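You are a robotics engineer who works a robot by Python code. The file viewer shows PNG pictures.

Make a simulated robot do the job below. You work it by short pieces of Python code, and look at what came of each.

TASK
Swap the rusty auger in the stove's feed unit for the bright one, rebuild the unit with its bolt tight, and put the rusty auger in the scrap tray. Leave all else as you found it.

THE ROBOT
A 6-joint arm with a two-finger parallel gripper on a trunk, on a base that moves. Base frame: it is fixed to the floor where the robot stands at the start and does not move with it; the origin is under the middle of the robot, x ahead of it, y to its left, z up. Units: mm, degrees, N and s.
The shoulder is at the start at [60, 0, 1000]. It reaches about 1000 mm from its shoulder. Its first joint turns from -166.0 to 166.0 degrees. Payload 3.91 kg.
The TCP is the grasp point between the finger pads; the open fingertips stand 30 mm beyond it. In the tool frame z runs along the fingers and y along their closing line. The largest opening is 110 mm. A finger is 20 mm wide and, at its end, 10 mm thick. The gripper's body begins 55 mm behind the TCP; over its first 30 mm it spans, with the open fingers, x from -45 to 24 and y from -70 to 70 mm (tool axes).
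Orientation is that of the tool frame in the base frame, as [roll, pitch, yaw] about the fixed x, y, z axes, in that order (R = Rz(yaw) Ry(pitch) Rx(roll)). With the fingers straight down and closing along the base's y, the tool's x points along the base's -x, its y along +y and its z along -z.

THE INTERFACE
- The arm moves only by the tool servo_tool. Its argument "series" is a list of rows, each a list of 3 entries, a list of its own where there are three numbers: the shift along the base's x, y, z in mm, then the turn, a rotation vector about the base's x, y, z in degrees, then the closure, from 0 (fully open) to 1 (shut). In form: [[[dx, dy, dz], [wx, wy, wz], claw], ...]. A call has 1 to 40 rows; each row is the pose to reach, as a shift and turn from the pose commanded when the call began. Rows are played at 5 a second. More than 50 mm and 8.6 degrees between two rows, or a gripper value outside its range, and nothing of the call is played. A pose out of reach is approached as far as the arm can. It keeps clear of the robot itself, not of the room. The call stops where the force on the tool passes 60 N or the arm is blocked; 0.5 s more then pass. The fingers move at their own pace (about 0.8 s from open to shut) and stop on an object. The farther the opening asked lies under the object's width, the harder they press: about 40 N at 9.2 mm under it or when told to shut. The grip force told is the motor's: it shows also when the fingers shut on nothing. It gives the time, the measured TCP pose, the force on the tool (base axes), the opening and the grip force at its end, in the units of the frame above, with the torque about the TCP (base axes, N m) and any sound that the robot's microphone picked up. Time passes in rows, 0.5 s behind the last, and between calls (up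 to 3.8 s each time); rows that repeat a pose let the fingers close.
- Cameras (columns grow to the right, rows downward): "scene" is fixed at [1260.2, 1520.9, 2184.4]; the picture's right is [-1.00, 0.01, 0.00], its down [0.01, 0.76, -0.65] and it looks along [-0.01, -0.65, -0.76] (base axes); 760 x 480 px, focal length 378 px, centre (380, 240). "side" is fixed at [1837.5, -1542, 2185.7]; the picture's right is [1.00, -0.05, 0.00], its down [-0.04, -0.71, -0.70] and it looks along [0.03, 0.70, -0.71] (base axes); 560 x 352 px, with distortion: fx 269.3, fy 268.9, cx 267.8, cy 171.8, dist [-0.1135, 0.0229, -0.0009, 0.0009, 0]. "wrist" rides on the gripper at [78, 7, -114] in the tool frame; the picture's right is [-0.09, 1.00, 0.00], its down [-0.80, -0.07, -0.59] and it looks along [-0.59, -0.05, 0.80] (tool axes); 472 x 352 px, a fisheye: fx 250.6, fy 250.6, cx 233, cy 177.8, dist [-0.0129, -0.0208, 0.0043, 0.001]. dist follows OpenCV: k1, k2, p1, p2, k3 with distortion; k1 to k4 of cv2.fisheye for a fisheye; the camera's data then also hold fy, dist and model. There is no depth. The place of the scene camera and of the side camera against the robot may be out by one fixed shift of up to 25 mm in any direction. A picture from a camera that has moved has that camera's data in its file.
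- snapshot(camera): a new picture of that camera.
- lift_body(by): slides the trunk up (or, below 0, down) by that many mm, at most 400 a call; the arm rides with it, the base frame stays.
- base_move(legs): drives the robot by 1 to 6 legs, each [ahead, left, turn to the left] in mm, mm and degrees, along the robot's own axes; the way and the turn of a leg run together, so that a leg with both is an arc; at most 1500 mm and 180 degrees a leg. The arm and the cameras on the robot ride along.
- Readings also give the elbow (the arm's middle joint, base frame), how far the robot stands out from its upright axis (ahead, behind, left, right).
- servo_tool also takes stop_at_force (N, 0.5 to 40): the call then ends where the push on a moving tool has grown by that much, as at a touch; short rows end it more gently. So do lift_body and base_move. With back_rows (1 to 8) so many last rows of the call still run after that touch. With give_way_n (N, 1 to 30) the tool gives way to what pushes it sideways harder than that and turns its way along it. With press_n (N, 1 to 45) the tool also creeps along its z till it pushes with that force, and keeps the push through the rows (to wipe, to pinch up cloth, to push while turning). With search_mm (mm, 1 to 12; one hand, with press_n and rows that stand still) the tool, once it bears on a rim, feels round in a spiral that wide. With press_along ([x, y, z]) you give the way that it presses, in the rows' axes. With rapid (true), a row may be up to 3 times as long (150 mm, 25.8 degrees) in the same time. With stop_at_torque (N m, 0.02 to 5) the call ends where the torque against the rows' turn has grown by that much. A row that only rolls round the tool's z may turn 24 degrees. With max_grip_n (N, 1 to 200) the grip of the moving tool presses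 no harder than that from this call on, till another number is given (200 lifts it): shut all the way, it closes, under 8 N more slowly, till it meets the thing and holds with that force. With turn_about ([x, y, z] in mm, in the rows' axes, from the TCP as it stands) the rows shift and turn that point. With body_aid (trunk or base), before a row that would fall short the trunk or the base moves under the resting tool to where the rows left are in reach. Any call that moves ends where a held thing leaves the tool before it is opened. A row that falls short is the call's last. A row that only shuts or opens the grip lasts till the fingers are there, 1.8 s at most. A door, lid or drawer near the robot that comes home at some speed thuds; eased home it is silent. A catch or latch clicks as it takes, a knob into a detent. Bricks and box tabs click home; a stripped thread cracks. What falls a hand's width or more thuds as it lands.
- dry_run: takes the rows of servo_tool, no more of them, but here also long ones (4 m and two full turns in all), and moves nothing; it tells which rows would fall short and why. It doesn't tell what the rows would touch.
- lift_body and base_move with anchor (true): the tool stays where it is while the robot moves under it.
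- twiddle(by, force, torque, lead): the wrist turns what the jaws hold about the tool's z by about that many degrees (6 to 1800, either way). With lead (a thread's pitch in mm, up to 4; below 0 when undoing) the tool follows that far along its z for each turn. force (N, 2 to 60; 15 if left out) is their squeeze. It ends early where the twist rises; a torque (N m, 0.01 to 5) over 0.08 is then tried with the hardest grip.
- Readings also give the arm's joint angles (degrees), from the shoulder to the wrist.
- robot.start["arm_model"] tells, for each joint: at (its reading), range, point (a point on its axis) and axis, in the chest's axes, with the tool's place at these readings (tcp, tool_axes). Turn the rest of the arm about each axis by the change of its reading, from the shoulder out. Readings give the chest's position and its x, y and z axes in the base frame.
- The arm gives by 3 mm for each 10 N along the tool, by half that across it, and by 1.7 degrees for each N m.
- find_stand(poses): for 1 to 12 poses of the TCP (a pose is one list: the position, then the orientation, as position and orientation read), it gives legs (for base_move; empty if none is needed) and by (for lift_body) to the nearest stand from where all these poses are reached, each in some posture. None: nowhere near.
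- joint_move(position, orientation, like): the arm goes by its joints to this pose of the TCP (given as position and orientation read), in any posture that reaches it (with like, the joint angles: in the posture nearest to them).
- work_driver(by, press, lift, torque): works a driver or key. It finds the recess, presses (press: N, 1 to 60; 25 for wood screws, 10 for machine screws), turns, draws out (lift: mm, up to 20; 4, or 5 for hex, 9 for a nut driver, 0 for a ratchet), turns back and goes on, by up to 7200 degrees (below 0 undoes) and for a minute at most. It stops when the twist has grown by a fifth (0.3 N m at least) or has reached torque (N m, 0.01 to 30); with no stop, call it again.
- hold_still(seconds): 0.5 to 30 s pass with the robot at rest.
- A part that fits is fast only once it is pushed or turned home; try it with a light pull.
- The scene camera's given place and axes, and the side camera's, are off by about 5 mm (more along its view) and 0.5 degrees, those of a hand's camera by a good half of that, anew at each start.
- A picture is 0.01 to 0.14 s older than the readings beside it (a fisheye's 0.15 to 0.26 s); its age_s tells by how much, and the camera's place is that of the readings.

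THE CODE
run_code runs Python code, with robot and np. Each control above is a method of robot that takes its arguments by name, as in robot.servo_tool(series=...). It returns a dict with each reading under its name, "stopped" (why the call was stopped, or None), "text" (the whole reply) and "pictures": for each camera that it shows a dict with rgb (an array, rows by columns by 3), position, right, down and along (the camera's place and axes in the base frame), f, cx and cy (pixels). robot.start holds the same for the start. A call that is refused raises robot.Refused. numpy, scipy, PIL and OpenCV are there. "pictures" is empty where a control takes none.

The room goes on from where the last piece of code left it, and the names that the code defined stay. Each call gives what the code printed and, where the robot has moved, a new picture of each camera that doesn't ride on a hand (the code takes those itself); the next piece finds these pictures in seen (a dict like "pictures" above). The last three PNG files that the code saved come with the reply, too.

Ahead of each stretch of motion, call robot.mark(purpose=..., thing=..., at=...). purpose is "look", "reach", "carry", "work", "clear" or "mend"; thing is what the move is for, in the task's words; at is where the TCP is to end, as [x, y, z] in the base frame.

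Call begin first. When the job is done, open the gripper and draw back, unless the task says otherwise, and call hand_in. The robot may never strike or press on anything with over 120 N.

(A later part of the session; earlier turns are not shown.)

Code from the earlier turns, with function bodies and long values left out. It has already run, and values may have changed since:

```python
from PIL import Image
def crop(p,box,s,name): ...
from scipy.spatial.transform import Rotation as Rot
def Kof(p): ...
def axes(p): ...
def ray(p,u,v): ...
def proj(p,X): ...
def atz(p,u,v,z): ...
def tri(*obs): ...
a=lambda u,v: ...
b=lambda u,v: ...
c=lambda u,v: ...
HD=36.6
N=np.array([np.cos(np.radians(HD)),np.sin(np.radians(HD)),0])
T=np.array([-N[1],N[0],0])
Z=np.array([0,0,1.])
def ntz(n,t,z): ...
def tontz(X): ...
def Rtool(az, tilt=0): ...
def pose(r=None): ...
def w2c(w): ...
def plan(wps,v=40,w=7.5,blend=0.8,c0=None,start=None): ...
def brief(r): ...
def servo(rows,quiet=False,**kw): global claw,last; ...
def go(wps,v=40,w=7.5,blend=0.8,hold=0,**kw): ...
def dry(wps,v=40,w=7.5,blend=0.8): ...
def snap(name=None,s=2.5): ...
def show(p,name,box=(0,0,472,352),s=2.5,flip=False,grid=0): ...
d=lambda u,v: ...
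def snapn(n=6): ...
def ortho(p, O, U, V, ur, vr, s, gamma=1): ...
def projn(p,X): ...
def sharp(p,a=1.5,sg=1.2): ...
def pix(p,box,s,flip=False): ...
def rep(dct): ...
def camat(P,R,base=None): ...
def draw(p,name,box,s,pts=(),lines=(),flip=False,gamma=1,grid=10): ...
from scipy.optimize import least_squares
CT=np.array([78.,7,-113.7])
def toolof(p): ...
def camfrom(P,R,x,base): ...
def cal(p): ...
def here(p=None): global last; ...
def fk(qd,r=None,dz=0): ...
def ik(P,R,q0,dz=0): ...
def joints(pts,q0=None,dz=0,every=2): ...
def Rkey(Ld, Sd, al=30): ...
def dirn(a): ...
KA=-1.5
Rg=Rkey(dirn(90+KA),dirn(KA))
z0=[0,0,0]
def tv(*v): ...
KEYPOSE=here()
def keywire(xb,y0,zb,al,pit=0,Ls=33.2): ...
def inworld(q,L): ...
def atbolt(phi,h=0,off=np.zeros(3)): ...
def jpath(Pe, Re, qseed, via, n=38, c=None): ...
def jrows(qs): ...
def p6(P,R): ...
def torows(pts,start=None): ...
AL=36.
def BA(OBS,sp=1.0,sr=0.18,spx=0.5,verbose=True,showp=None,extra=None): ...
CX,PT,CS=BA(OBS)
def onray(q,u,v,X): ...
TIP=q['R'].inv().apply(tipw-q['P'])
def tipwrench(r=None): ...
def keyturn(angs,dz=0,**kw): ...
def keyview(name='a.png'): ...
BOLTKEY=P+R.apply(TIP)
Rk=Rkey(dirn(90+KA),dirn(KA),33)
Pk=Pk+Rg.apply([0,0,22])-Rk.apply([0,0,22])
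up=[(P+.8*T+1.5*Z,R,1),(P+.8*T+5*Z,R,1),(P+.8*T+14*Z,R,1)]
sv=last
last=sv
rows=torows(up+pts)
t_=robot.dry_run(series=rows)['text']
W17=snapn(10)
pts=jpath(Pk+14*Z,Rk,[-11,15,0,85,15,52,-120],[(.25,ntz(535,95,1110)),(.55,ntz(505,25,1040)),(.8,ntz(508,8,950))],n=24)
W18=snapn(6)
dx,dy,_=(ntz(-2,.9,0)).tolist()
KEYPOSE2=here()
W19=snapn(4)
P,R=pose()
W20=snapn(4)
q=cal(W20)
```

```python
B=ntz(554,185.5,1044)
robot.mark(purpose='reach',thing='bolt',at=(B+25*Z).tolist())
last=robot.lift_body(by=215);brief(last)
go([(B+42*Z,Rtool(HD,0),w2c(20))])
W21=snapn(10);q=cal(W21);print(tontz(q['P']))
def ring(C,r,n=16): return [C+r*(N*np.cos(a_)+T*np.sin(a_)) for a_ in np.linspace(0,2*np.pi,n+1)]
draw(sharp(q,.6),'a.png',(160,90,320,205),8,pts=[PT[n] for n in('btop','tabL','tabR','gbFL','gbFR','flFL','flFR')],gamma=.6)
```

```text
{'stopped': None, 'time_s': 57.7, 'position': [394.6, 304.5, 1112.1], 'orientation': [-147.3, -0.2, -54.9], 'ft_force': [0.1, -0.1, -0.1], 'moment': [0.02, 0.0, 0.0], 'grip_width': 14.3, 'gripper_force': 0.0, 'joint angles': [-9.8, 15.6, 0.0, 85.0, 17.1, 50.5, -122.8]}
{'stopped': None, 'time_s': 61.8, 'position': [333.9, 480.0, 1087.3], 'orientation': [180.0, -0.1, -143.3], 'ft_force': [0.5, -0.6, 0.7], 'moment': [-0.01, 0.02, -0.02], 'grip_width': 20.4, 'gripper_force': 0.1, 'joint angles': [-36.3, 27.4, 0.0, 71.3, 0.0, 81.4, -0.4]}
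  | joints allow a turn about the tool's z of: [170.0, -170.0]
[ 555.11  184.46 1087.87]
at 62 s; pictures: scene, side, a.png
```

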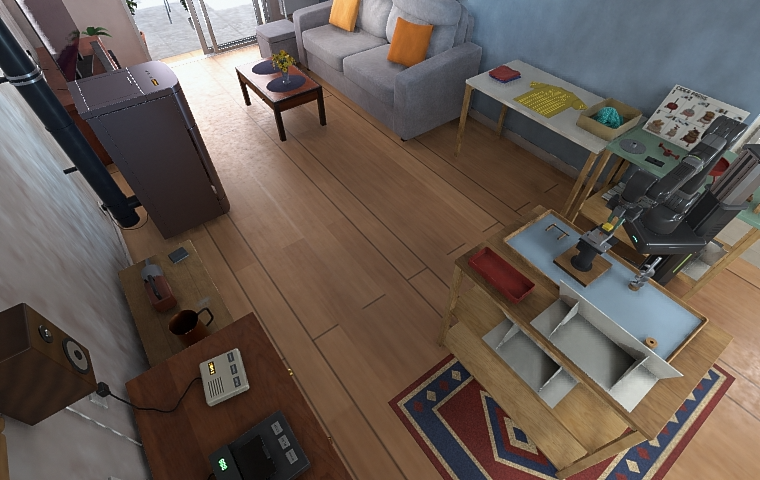

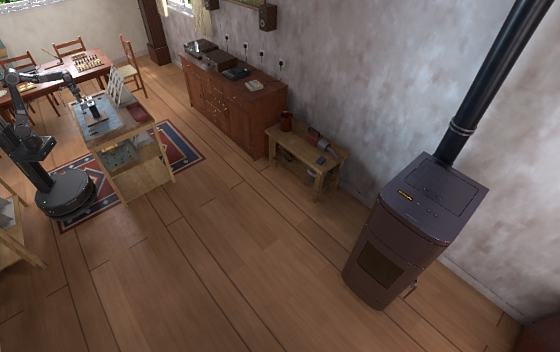

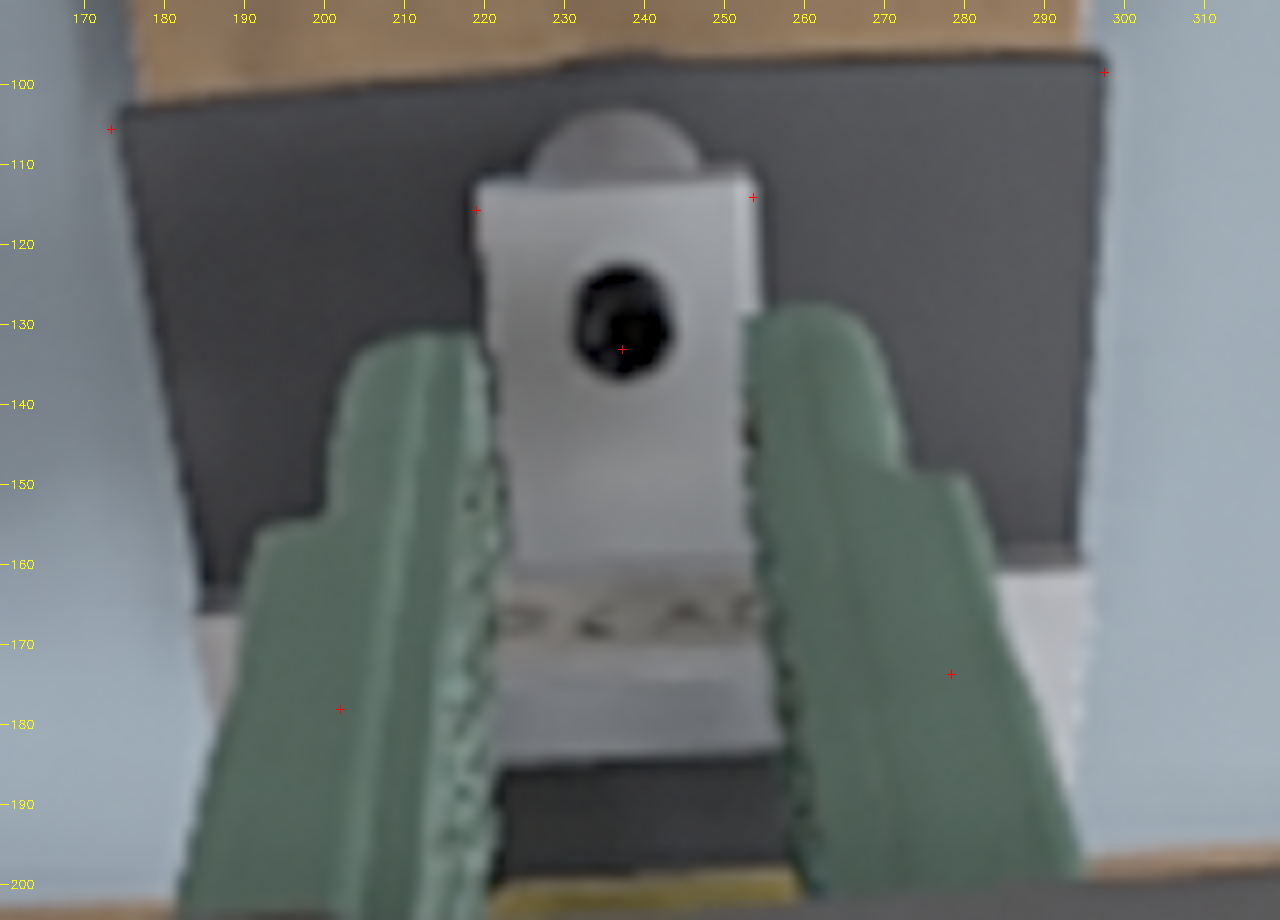

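```python
def locate(p,obs,sp=1.5,sr=.15,pts=None):
    P,R=toolof(p);pts=pts or PT;X=np.array([pts[n] if isinstance(n,str) else n for n,_ in obs]);uv=np.array([o[-2:] for _,o in obs],float)
    mk=lambda x:camfrom(P+x[:3],Rot.from_rotvec(np.radians(x[3:]))*R,CX,p)
    s=least_squares(lambda x:np.r_[x[:3]/sp,x[3:]/sr,((projn(mk(x),X)-uv)/.5).ravel()],np.zeros(6))
    print('loc',tontz(s.x[:3]),s.x[3:],'res',(s.fun[6:]*.5).round(1));return mk(s.x)
e21=pix(W21,(160,90,320,205),8)
q=locate(W21,[('btop',e21(624,333)),('bolt',e21(623,322)),('tabL',e21(753,185)),('tabR',e21(476,196)),('flFL',e21(1106,62)),('flFR',e21(116,117))])
dl=PT['btop']-q['P'];print(tontz(dl))
dx,dy=float(dl[0]),float(dl[1])
r=servo([[[dx,dy,float(z)],z0,w2c(18)] for z in(-6,-12,-16,-17,-18,-19,-20,-21,-22,-23,-24)],stop_at_force=2.5)
W22=snapn(10);q=cal(W22);print(tontz(q['P']))
draw(sharp(q,.6),'a.png',(200,110,280,180),14,lines=[ring(q['P']+q['R'].apply([0,0,z]),5) for z in(24,30)],gamma=.6)
```

```text
loc [ 0.93 -0.14  0.95] [-0.04 -0.03  0.01] res [-0.1  0.2  0.2 -0.   0.1 -0.1  0.2  0.  -0.2 -0.1 -0.4  0. ]
[ -1.86   0.9  -45.16]
{'stopped': "stopped in row 7: the force on the tool changed by as much as was asked; the commanded pose now lies on the row's line, as far along as the tool got", 'time_s': 63.8, 'position': [332.3, 479.9, 1069.4], 'orientation': [180.0, -0.2, -143.3], 'ft_force': [1.0, -0.3, 2.2], 'moment': [0.01, 0.04, 0.01], 'grip_width': 17.2, 'gripper_force': 0.1, 'joint angles': [-36.4, 27.9, 0.0, 73.3, 0.0, 78.9, -0.3]}
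  | joints allow a turn about the tool's z of: [170.0, -170.0] | stopped in row 7: the force on the tool changed by as much as was asked; the commanded pose now lies on the row's line, as far along as the tool got
[ 553.54  186.81 1069.95]
at 64 s; pictures: scene, side, a.png
```

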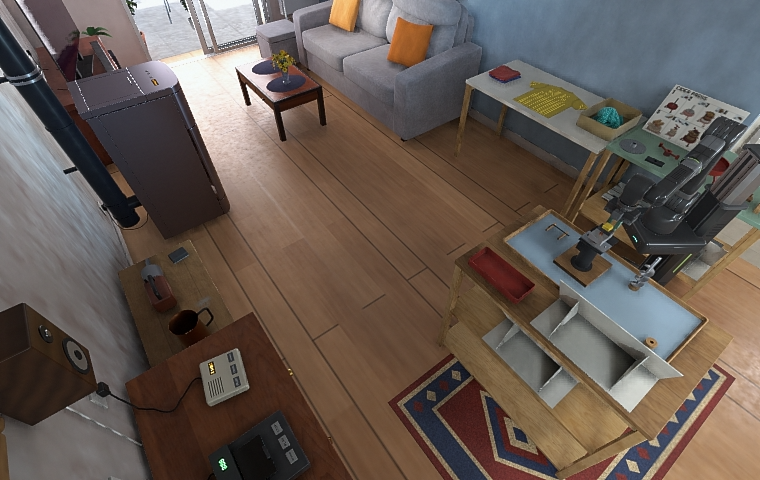

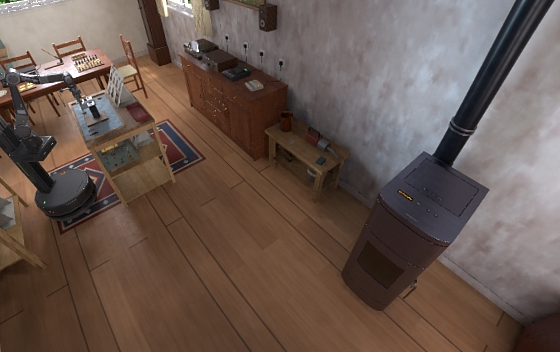

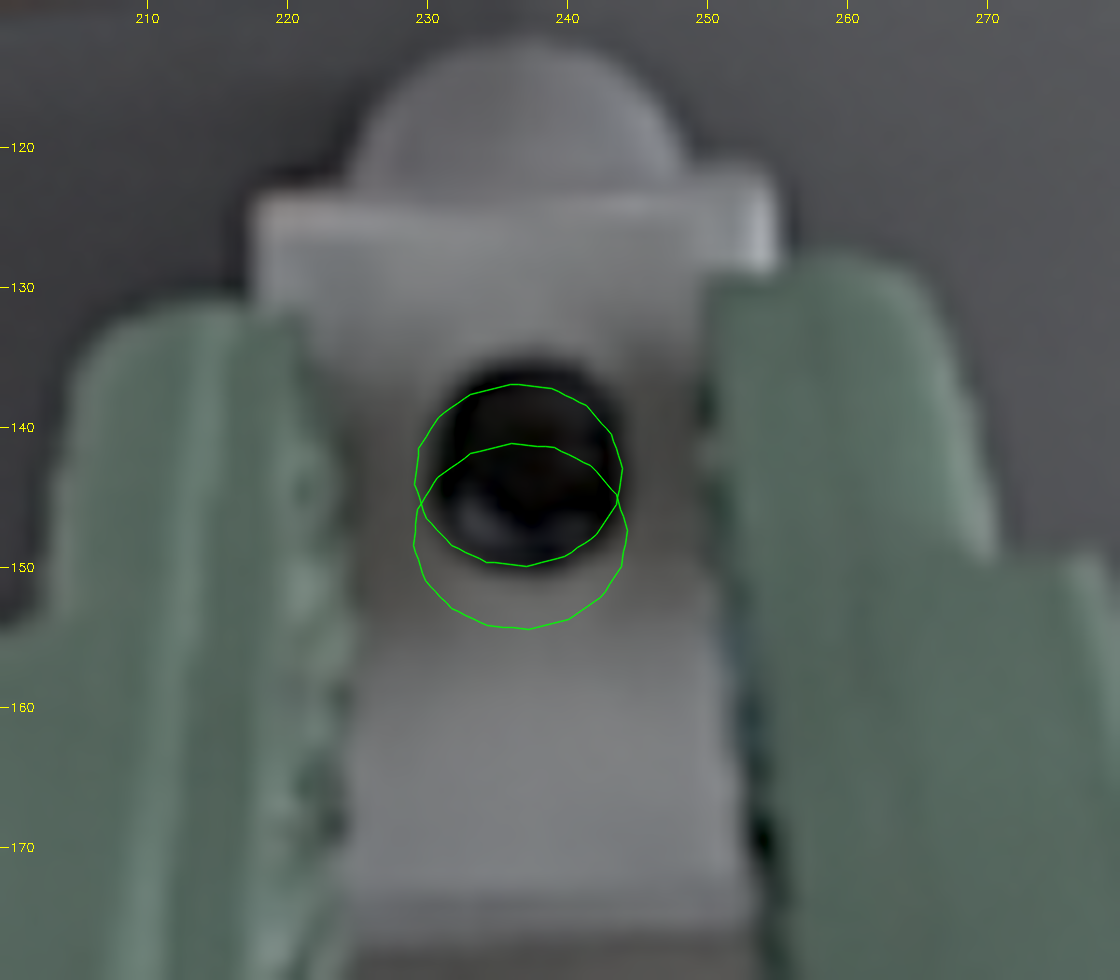

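```python
P,R=pose()
robot.mark(purpose='work',thing='bolt',at=(P+12*Z).tolist())
servo([[tv(1.6,.6,-1.2),z0,w2c(18)]])
ZB0=last['position'][2]
def boltview(name):
    p=snapn(8);q=cal(p);print(tontz(q['P']),q['R'].as_euler('xyz',degrees=True))
    draw(sharp(q,.6),name,(200,110,280,180),12,lines=[ring(q['P']+q['R'].apply([0,0,z]),5) for z in(25,31)],gamma=.5);return p
W23=boltview('a.png')
last=robot.twiddle(by=-200,force=30,lead=-1.0);brief(last)
W24=boltview('b.png')
```

```text
{'stopped': None, 'time_s': 64.4, 'position': [330.6, 479.4, 1070.3], 'orientation': [180.0, -0.2, -143.3], 'ft_force': [0.7, -0.1, -0.5], 'moment': [0.02, -0.02, 0.02], 'grip_width': 17.2, 'gripper_force': 0.2, 'joint angles': [-36.4, 27.7, 0.0, 73.6, 0.0, 78.9, -0.3]}
  | joints allow a turn about the tool's z of: [170.0, -170.0]
[ 551.67  185.61 1070.59] [-179.9    -0.24 -143.25]
{'stopped': None, 'time_s': 77.3, 'position': [330.5, 479.3, 1071.4], 'orientation': [179.7, -0.1, -123.0], 'ft_force': [0.0, 0.3, 0.0], 'mean force': [-0.03, 0.2, -0.98], 'moment': [-0.01, -0.01, 0.01], 'grip_width': 15.3, 'gripper_force': 0.0, 'joint angles': [-36.4, 27.7, 0.0, 73.3, 0.2, 79.2, -20.7]}
  | mean force: [-0.03, 0.2, -0.98] | fingers rolled: -200.0 | strokes: 3
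[ 550.57  186.79 1070.57] [ 179.64   -0.29 -122.99]
at 77 s; pictures: scene, side, a.png, b.png
```

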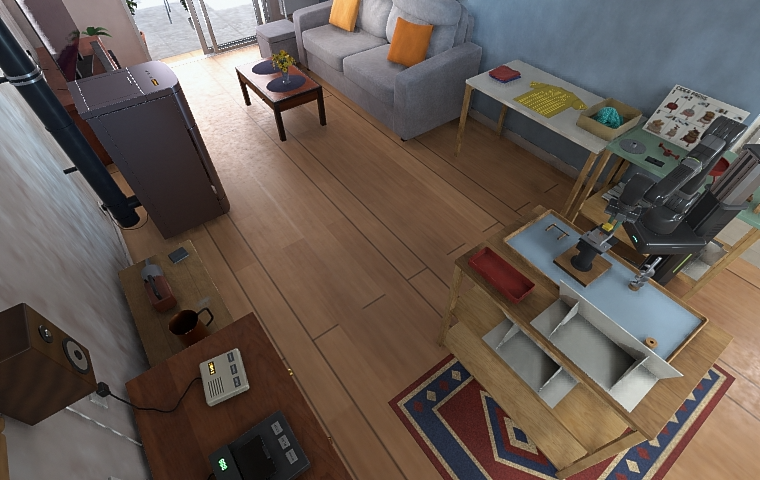

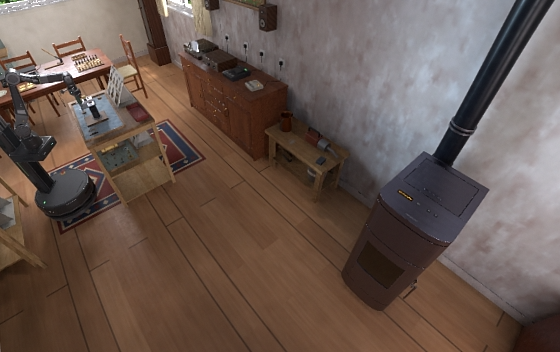

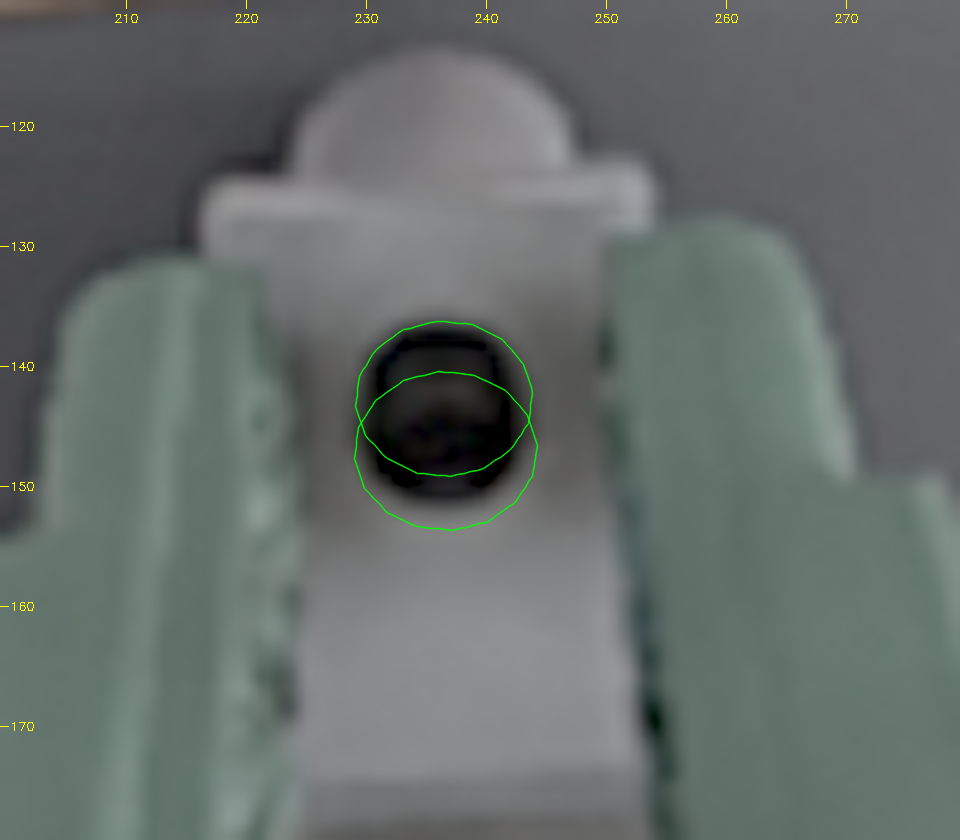

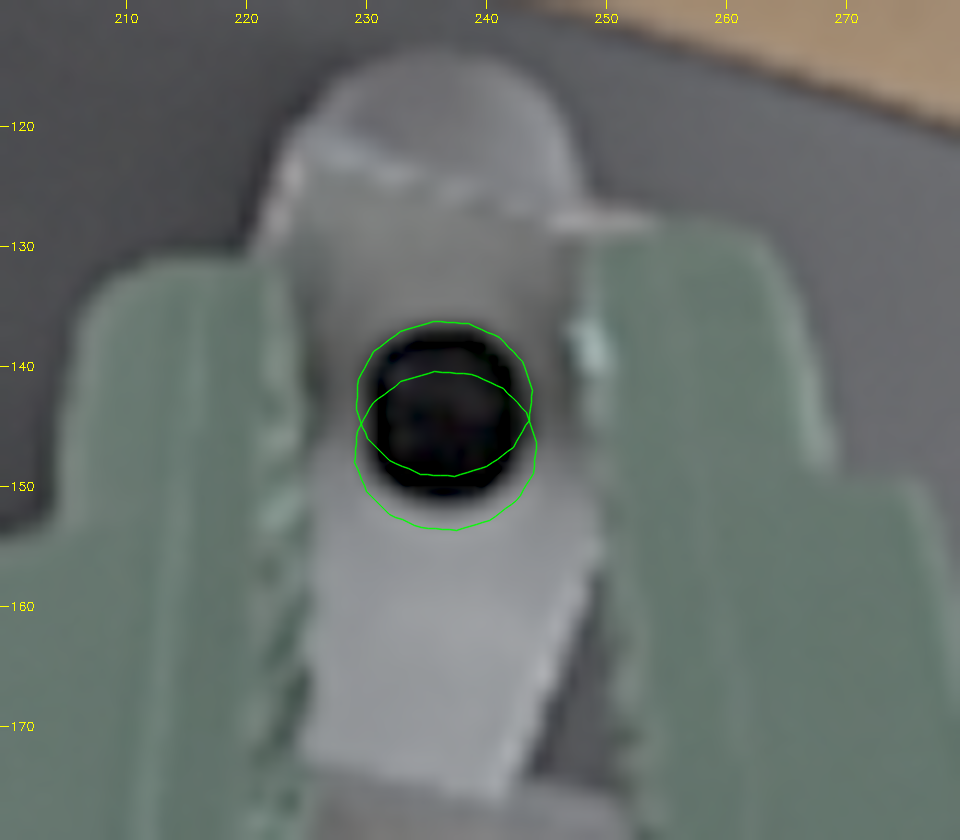

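```python
def darkc(p,u0,v0,r=11,thr=None):
    g=p['f32'][v0-r:v0+r+1,u0-r:u0+r+1].mean(2);yy,xx=np.mgrid[v0-r:v0+r+1,u0-r:u0+r+1]
    lo=np.percentile(g,5);hi=np.percentile(g,70);w=np.clip((lo+.65*(hi-lo)-g)/(.3*(hi-lo)),0,1)
    return np.array([(w*xx).sum()/w.sum(),(w*yy).sum()/w.sum(),w.sum()])
last=robot.twiddle(by=-720,force=25,lead=-0.8);brief(last)
W25=boltview('b.png')
for p in(W23,W24,W25):print(darkc(p,236,144,9),p['f32'][110:156,235:238].mean((1,2)).round().astype(int))
```

```text
{'stopped': None, 'time_s': 107.7, 'position': [332.0, 479.7, 1074.4], 'orientation': [179.5, -0.3, -122.2], 'ft_force': [0.3, 1.4, -0.5], 'mean force': [-0.16, -0.09, -2.11], 'moment': [0.0, -0.02, -0.04], 'grip_width': 15.3, 'gripper_force': 0.0, 'joint angles': [-36.3, 27.8, 0.0, 72.8, 0.4, 79.8, -21.5]}
  | mean force: [-0.16, -0.09, -2.11] | fingers rolled: -720.0 | strokes: 6
[ 552.64  187.57 1074.27] [ 179.46   -0.34 -122.31]
[236.31 144.07 176.62] [32 32 31 34 45 53 57 58 59 60 62 64 66 67 67 68 70 72 74 73 71 70 69 68
 65 55 36 12  3  4  4  5  8  5  2  1  1  1  1  3  6 12 34 55 64 65]
[236.64 143.87 173.19] [30 30 30 32 39 45 47 48 49 50 52 54 55 59 64 67 67 64 62 61 59 57 56 57
 57 54 39 15  2  3  3  4  4  3  1  1  1  1  0  0  0 14 45 74 89 91]
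[235.97 142.43 178.62] [31 34 42 53 54 54 55 55 56 57 60 65 71 78 82 82 81 79 77 76 74 74 74 71
 59 34 10  4  4  5  6  6  3  2  2  2  1  0  0  2 29 67 89 96 96 96]
at 108 s; pictures: scene, side, b.png
```

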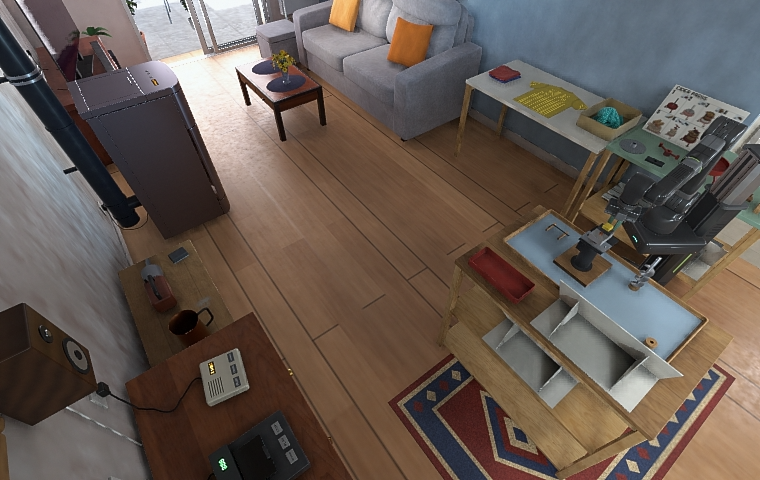

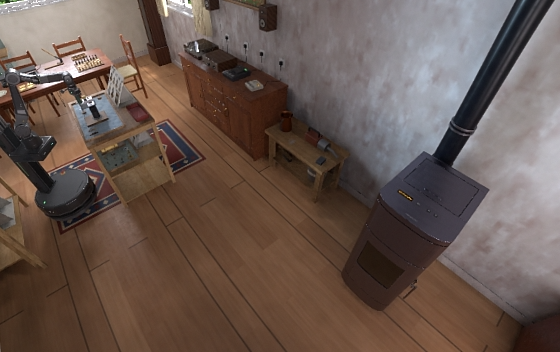

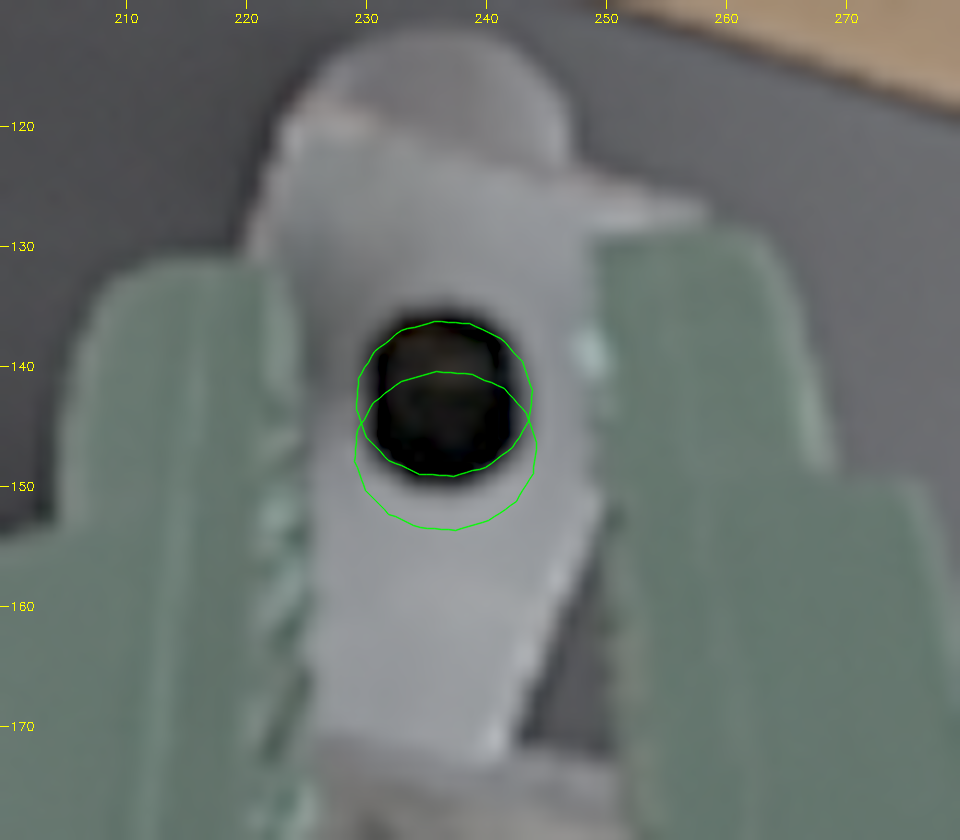

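```python
for p in(W24,W25):
    g=p['f32'].mean(2)
    print('gb',g[166:200,232:238].mean(1).round().astype(int))
    print('edge',g[112:130,227:230].mean(1).round().astype(int))
    print('fl',g[92:112,226:230].mean(1).round().astype(int))
draw(sharp(cal(W24),.8),'a.png',(190,85,290,205),8,gamma=.5)
draw(sharp(cal(W25),.8),'b.png',(190,85,290,205),8,gamma=.5)
Image.fromarray(np.hstack([np.array(Image.open('a.png')),np.array(Image.open('b.png'))])).save('c.png')
import os;os.remove('a.png');os.remove('b.png')
```

```text
gb [92 91 92 92 92 93 93 93 88 74 64 60 58 59 60 60 58 57 57 60 66 70 70 70
 69 71 76 79 79 79 80 81 81 82]
edge [27 25 23 24 33 44 51 55 59 67 77 79 68 63 62 61 60 56]
fl [64 61 59 59 58 57 57 56 52 45 37 36 34 32 31 31 31 30 29 28]
gb [93 93 93 93 93 91 82 74 69 62 56 55 56 54 52 52 56 63 69 76 81 83 87 85
 80 79 78 78 78 78 79 78 69 47]
edge [25 27 37 50 57 61 67 77 86 82 75 73 71 70 70 68 66 62]
fl [61 60 60 60 60 59 58 56 48 40 36 33 32 32 32 31 30 29 28 26]
at 108 s; pictures: c.png
```

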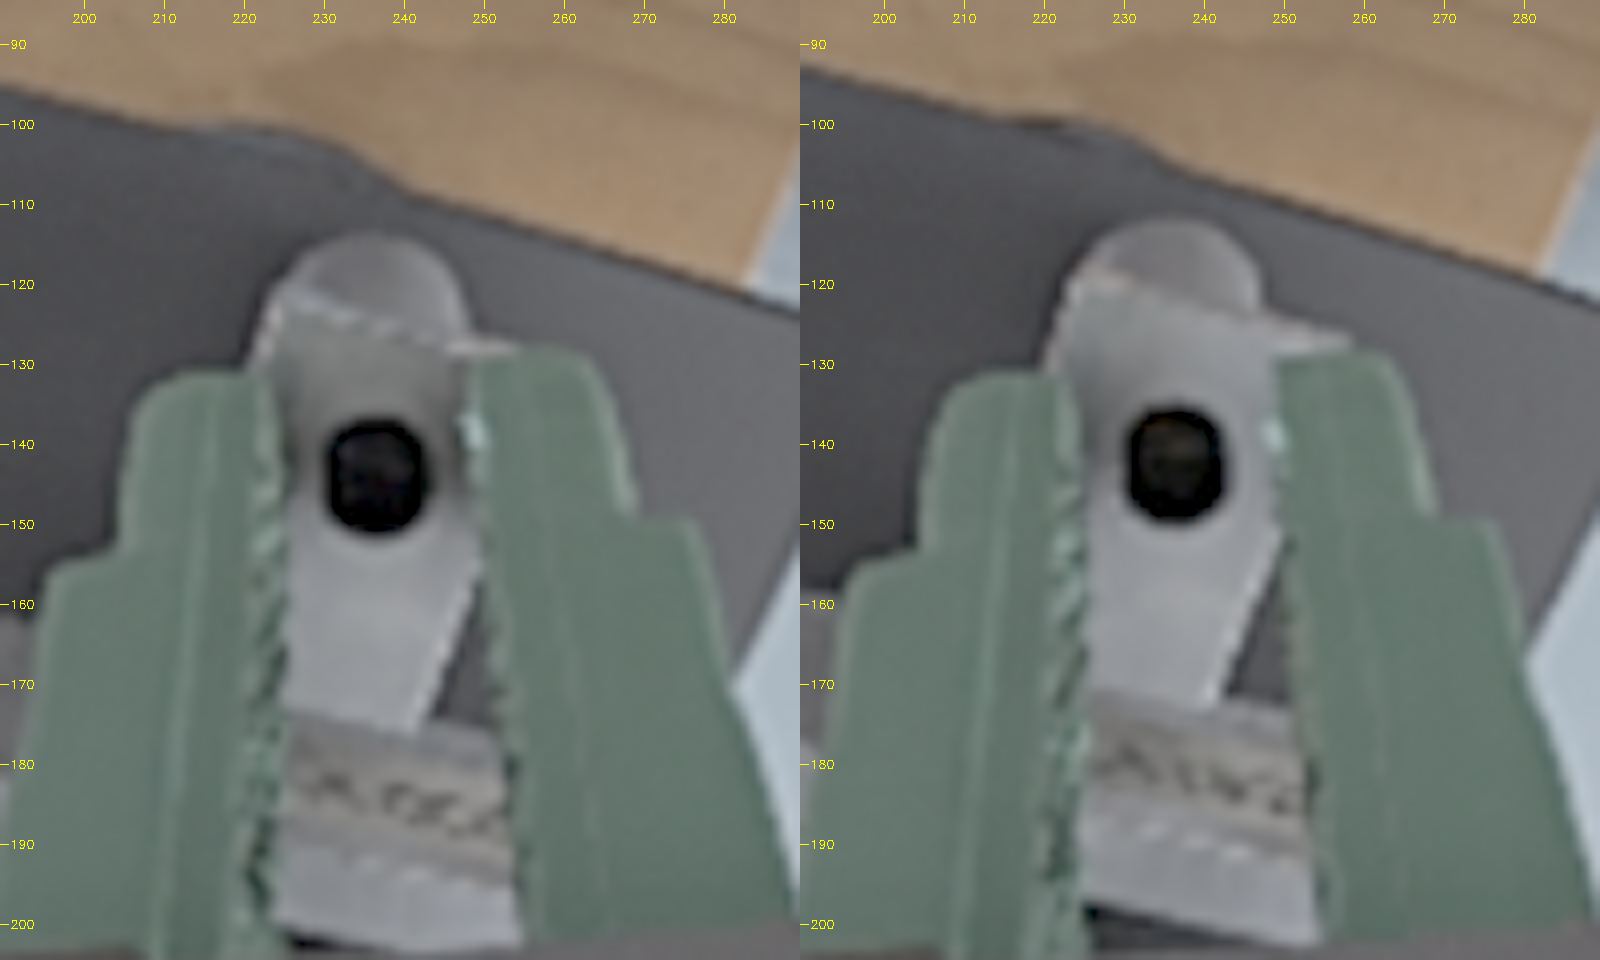

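```python
def upright(R):
    zt=R.apply([0,0,1.]);ax=np.cross(zt,-Z);return np.degrees(ax)
P,R=here(W25)
servo([[tv(.3,-.3,1.6),upright(R).round(2).tolist(),w2c(15.3)]],turn_about=tv(0,0,28))
p=snapn(4);print(darkc(p,236,144,9))
last=robot.twiddle(by=-1080,force=20,lead=-0.8);brief(last)
W26=boltview('b.png');print(darkc(W26,236,144,9))
```

```text
{'stopped': None, 'time_s': 108.1, 'position': [330.8, 479.1, 1071.6], 'orientation': [179.9, -0.1, -122.3], 'ft_force': [0.2, 0.0, 0.4], 'moment': [-0.01, 0.02, 0.02], 'grip_width': 15.3, 'gripper_force': 0.0, 'joint angles': [-36.5, 27.7, 0.0, 73.3, 0.1, 79.1, -21.3]}
  | joints allow a turn about the tool's z of: [190.0, -150.0]
[236.48 143.29 170.2 ]
{'stopped': 'it has come off its thread and is still held', 'time_s': 141.3, 'position': [331.4, 477.0, 1078.2], 'orientation': [179.5, 0.0, 8.4], 'ft_force': [0.3, -0.5, -0.3], 'moment': [0.0, 0.05, 0.0], 'grip_width': 8.8, 'gripper_force': 19.5, 'joint angles': [-36.7, 27.4, 0.0, 72.7, -0.6, 80.1, -151.7]}
  | fingers rolled: -850.0 | strokes: 6 | stopped: it has come off its thread and is still held
[ 552.68  187.74 1078.69] [179.43  -0.03   8.6 ]
[236.69 144.55 181.17]
at 141 s; pictures: scene, side, b.png
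```

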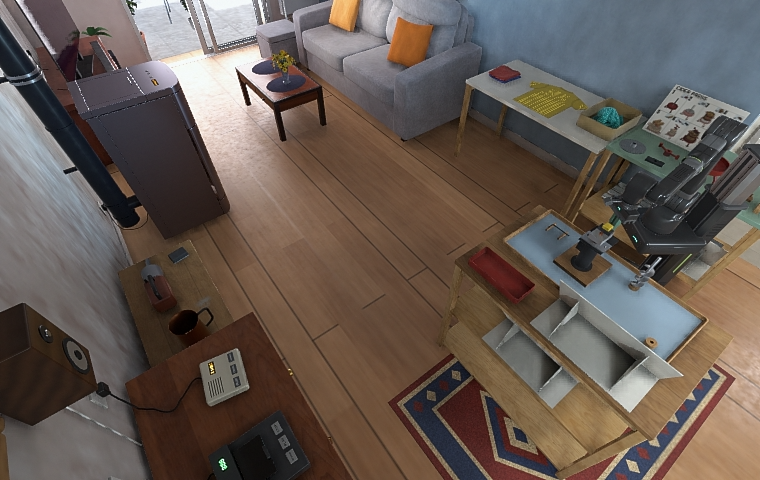

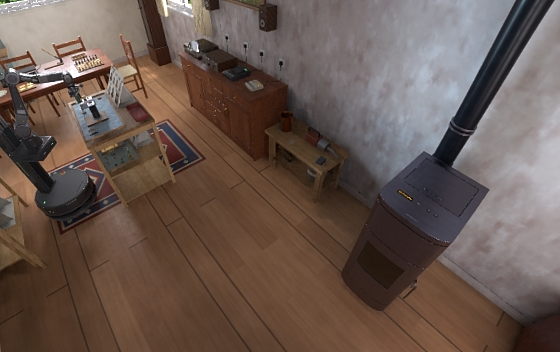

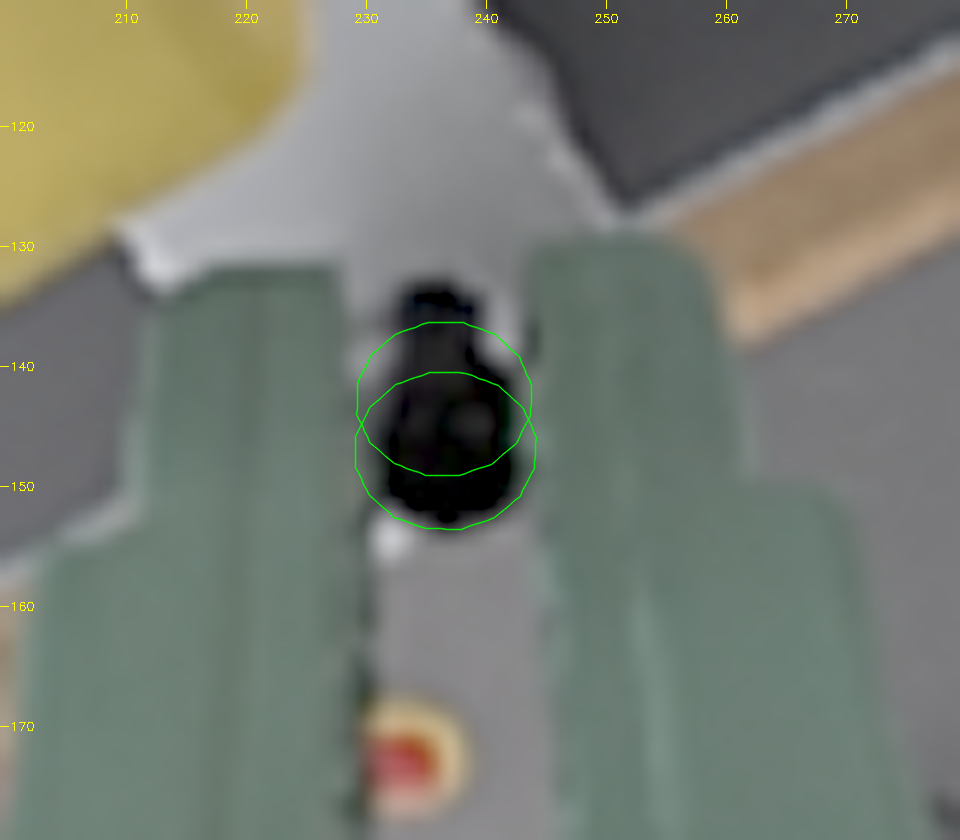

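```python
draw(sharp(cal(W26),.6),'c.png',(0,0,472,215),3,gamma=.7,grid=20)
H=PT['holder'].copy();H[2]=863
robot.mark(purpose='carry',thing='bolt',at=(H+31*Z).tolist())
servo([[[0,0,z],z0,1] for z in(2,5,10,18,26)])
W27=snapn(8);q=cal(W27)
draw(sharp(q,.6),'a.png',(180,80,290,170),10,lines=[ring(q['P']+q['R'].apply([0,0,z]),r_) for z,r_ in((25,4.25),(30,4.25),(42,2.5))],gamma=.5)
draw(sharp(q,.6),'b.png',(0,0,472,215),3,gamma=.7,grid=20)
dry([(ntz(565,260,1125),Rtool(HD+125)),(ntz(690,480,1040),Rtool(HD+60)),(H+62*Z,Rtool(HD+24))])
```

```text
{'stopped': None, 'time_s': 142.8, 'position': [330.6, 479.1, 1104.8], 'orientation': [179.4, 0.1, 8.4], 'ft_force': [0.8, -0.3, -0.5], 'moment': [0.0, 0.0, 0.02], 'grip_width': 8.3, 'gripper_force': 40.0, 'joint angles': [-36.7, 26.5, 0.0, 69.8, -0.6, 83.9, -151.7]}
  | joints allow a turn about the tool's z of: [320.0, -20.0]
19 rows
every row is in reach
at 143 s; pictures: scene, side, c.png, a.png, b.png
```

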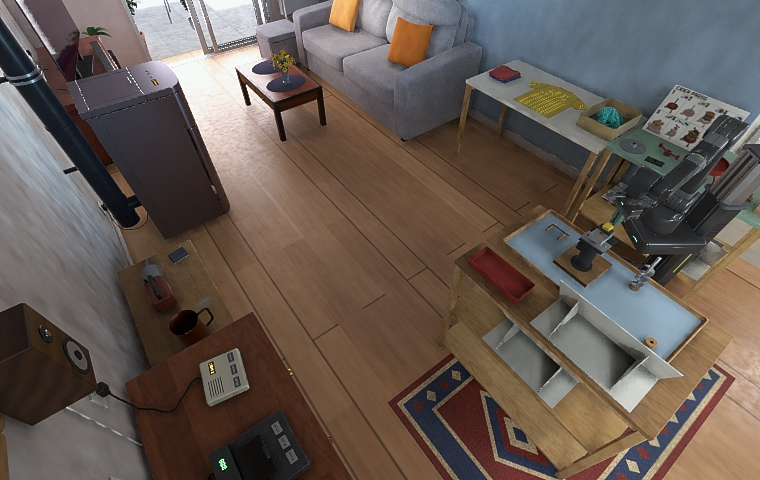

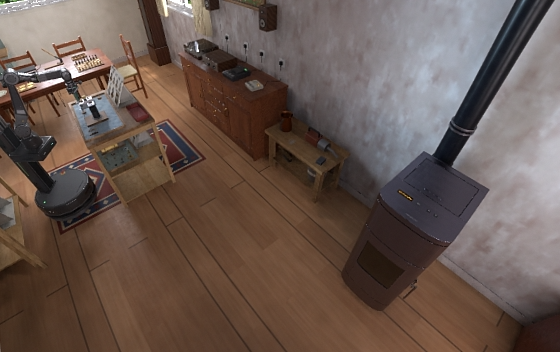

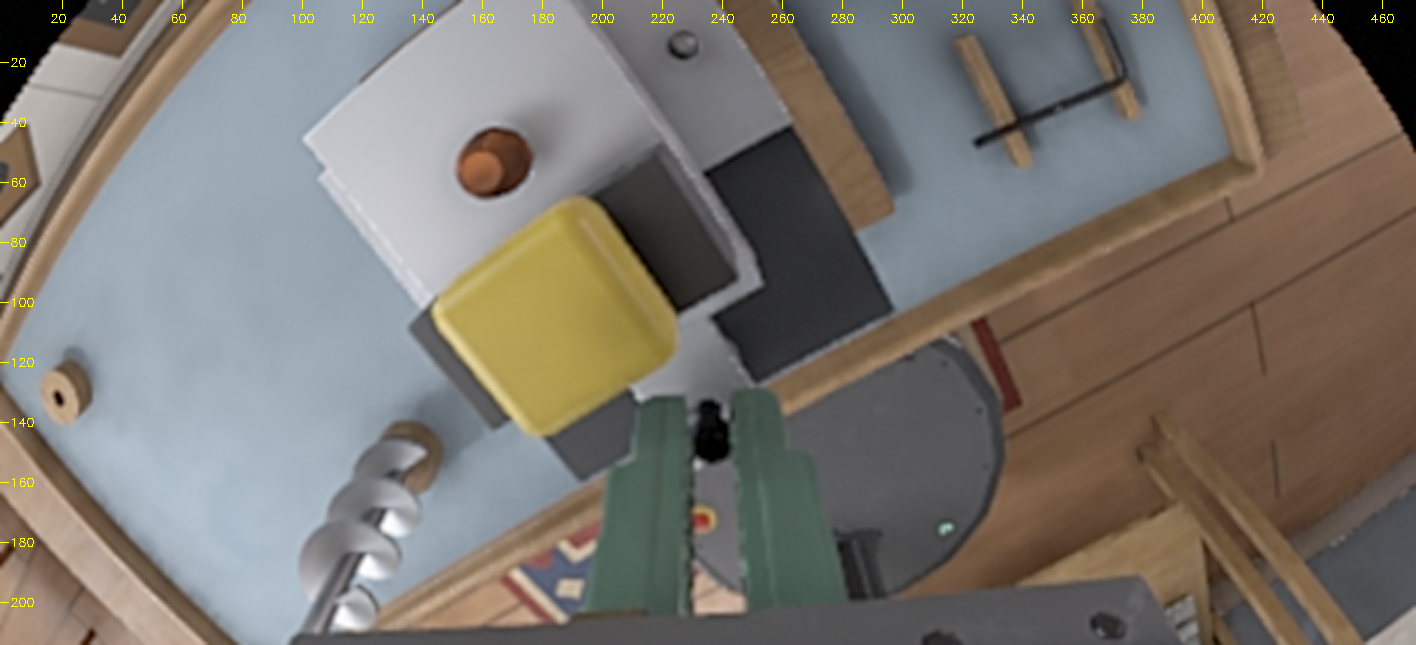

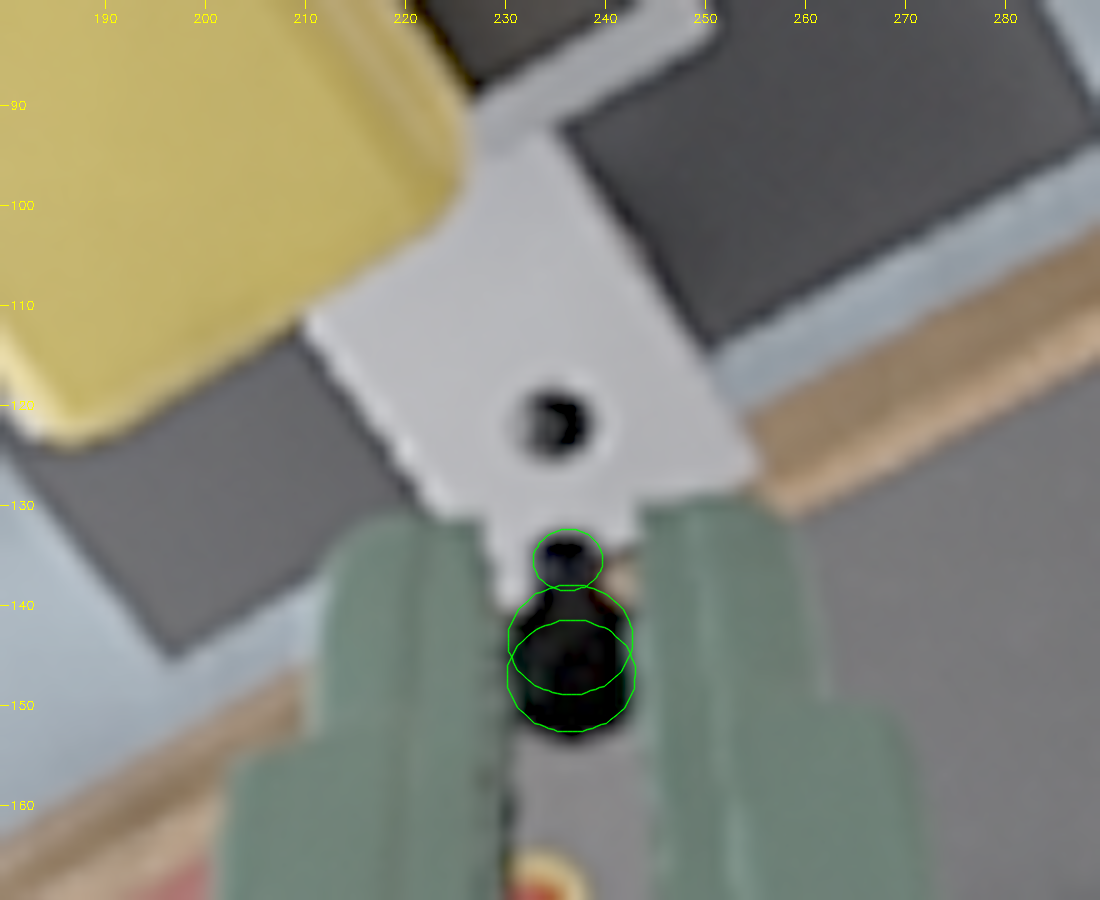

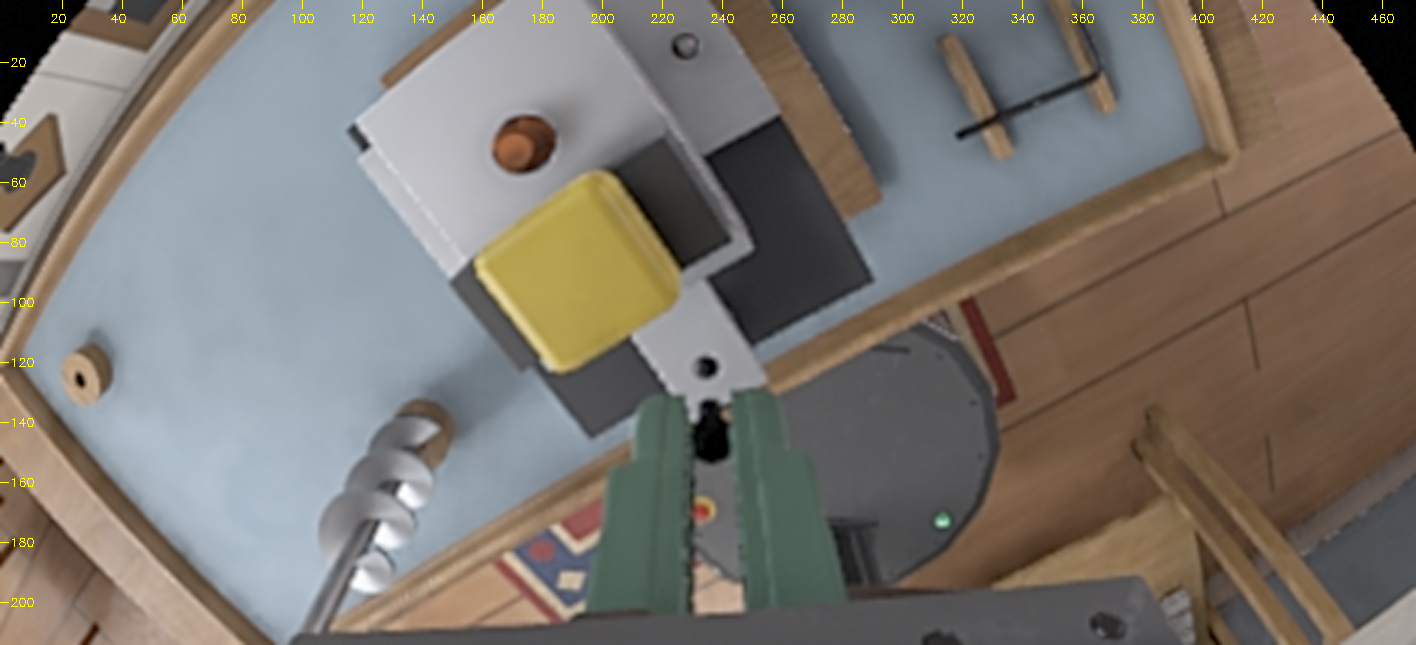

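```python
go([(ntz(565,262,1125),Rtool(HD+130)),(ntz(690,480,1040),Rtool(HD+75)),(H+56*Z,Rtool(HD+45))])
W28=snapn(8);q=cal(W28);print(tontz(q['P']))
draw(sharp(q,.6),'a.png',(180,80,290,170),10,pts=[H],gamma=.6)
draw(sharp(q,.6),'b.png',(0,0,472,215),3,gamma=.7,grid=20)
```

```text
{'stopped': None, 'time_s': 146.4, 'position': [255.9, 892.2, 916.0], 'orientation': [179.9, -0.4, -98.3], 'ft_force': [0.8, -0.5, 0.7], 'moment': [0.0, 0.03, 0.0], 'grip_width': 8.3, 'gripper_force': 39.6, 'joint angles': [-65.8, 70.6, 0.0, 20.5, 0.1, 89.1, -15.9]}
  | joints allow a turn about the tool's z of: [180.0, -150.0]
[737.81 562.88 916.52]
at 146 s; pictures: scene, side, a.png, b.png
```

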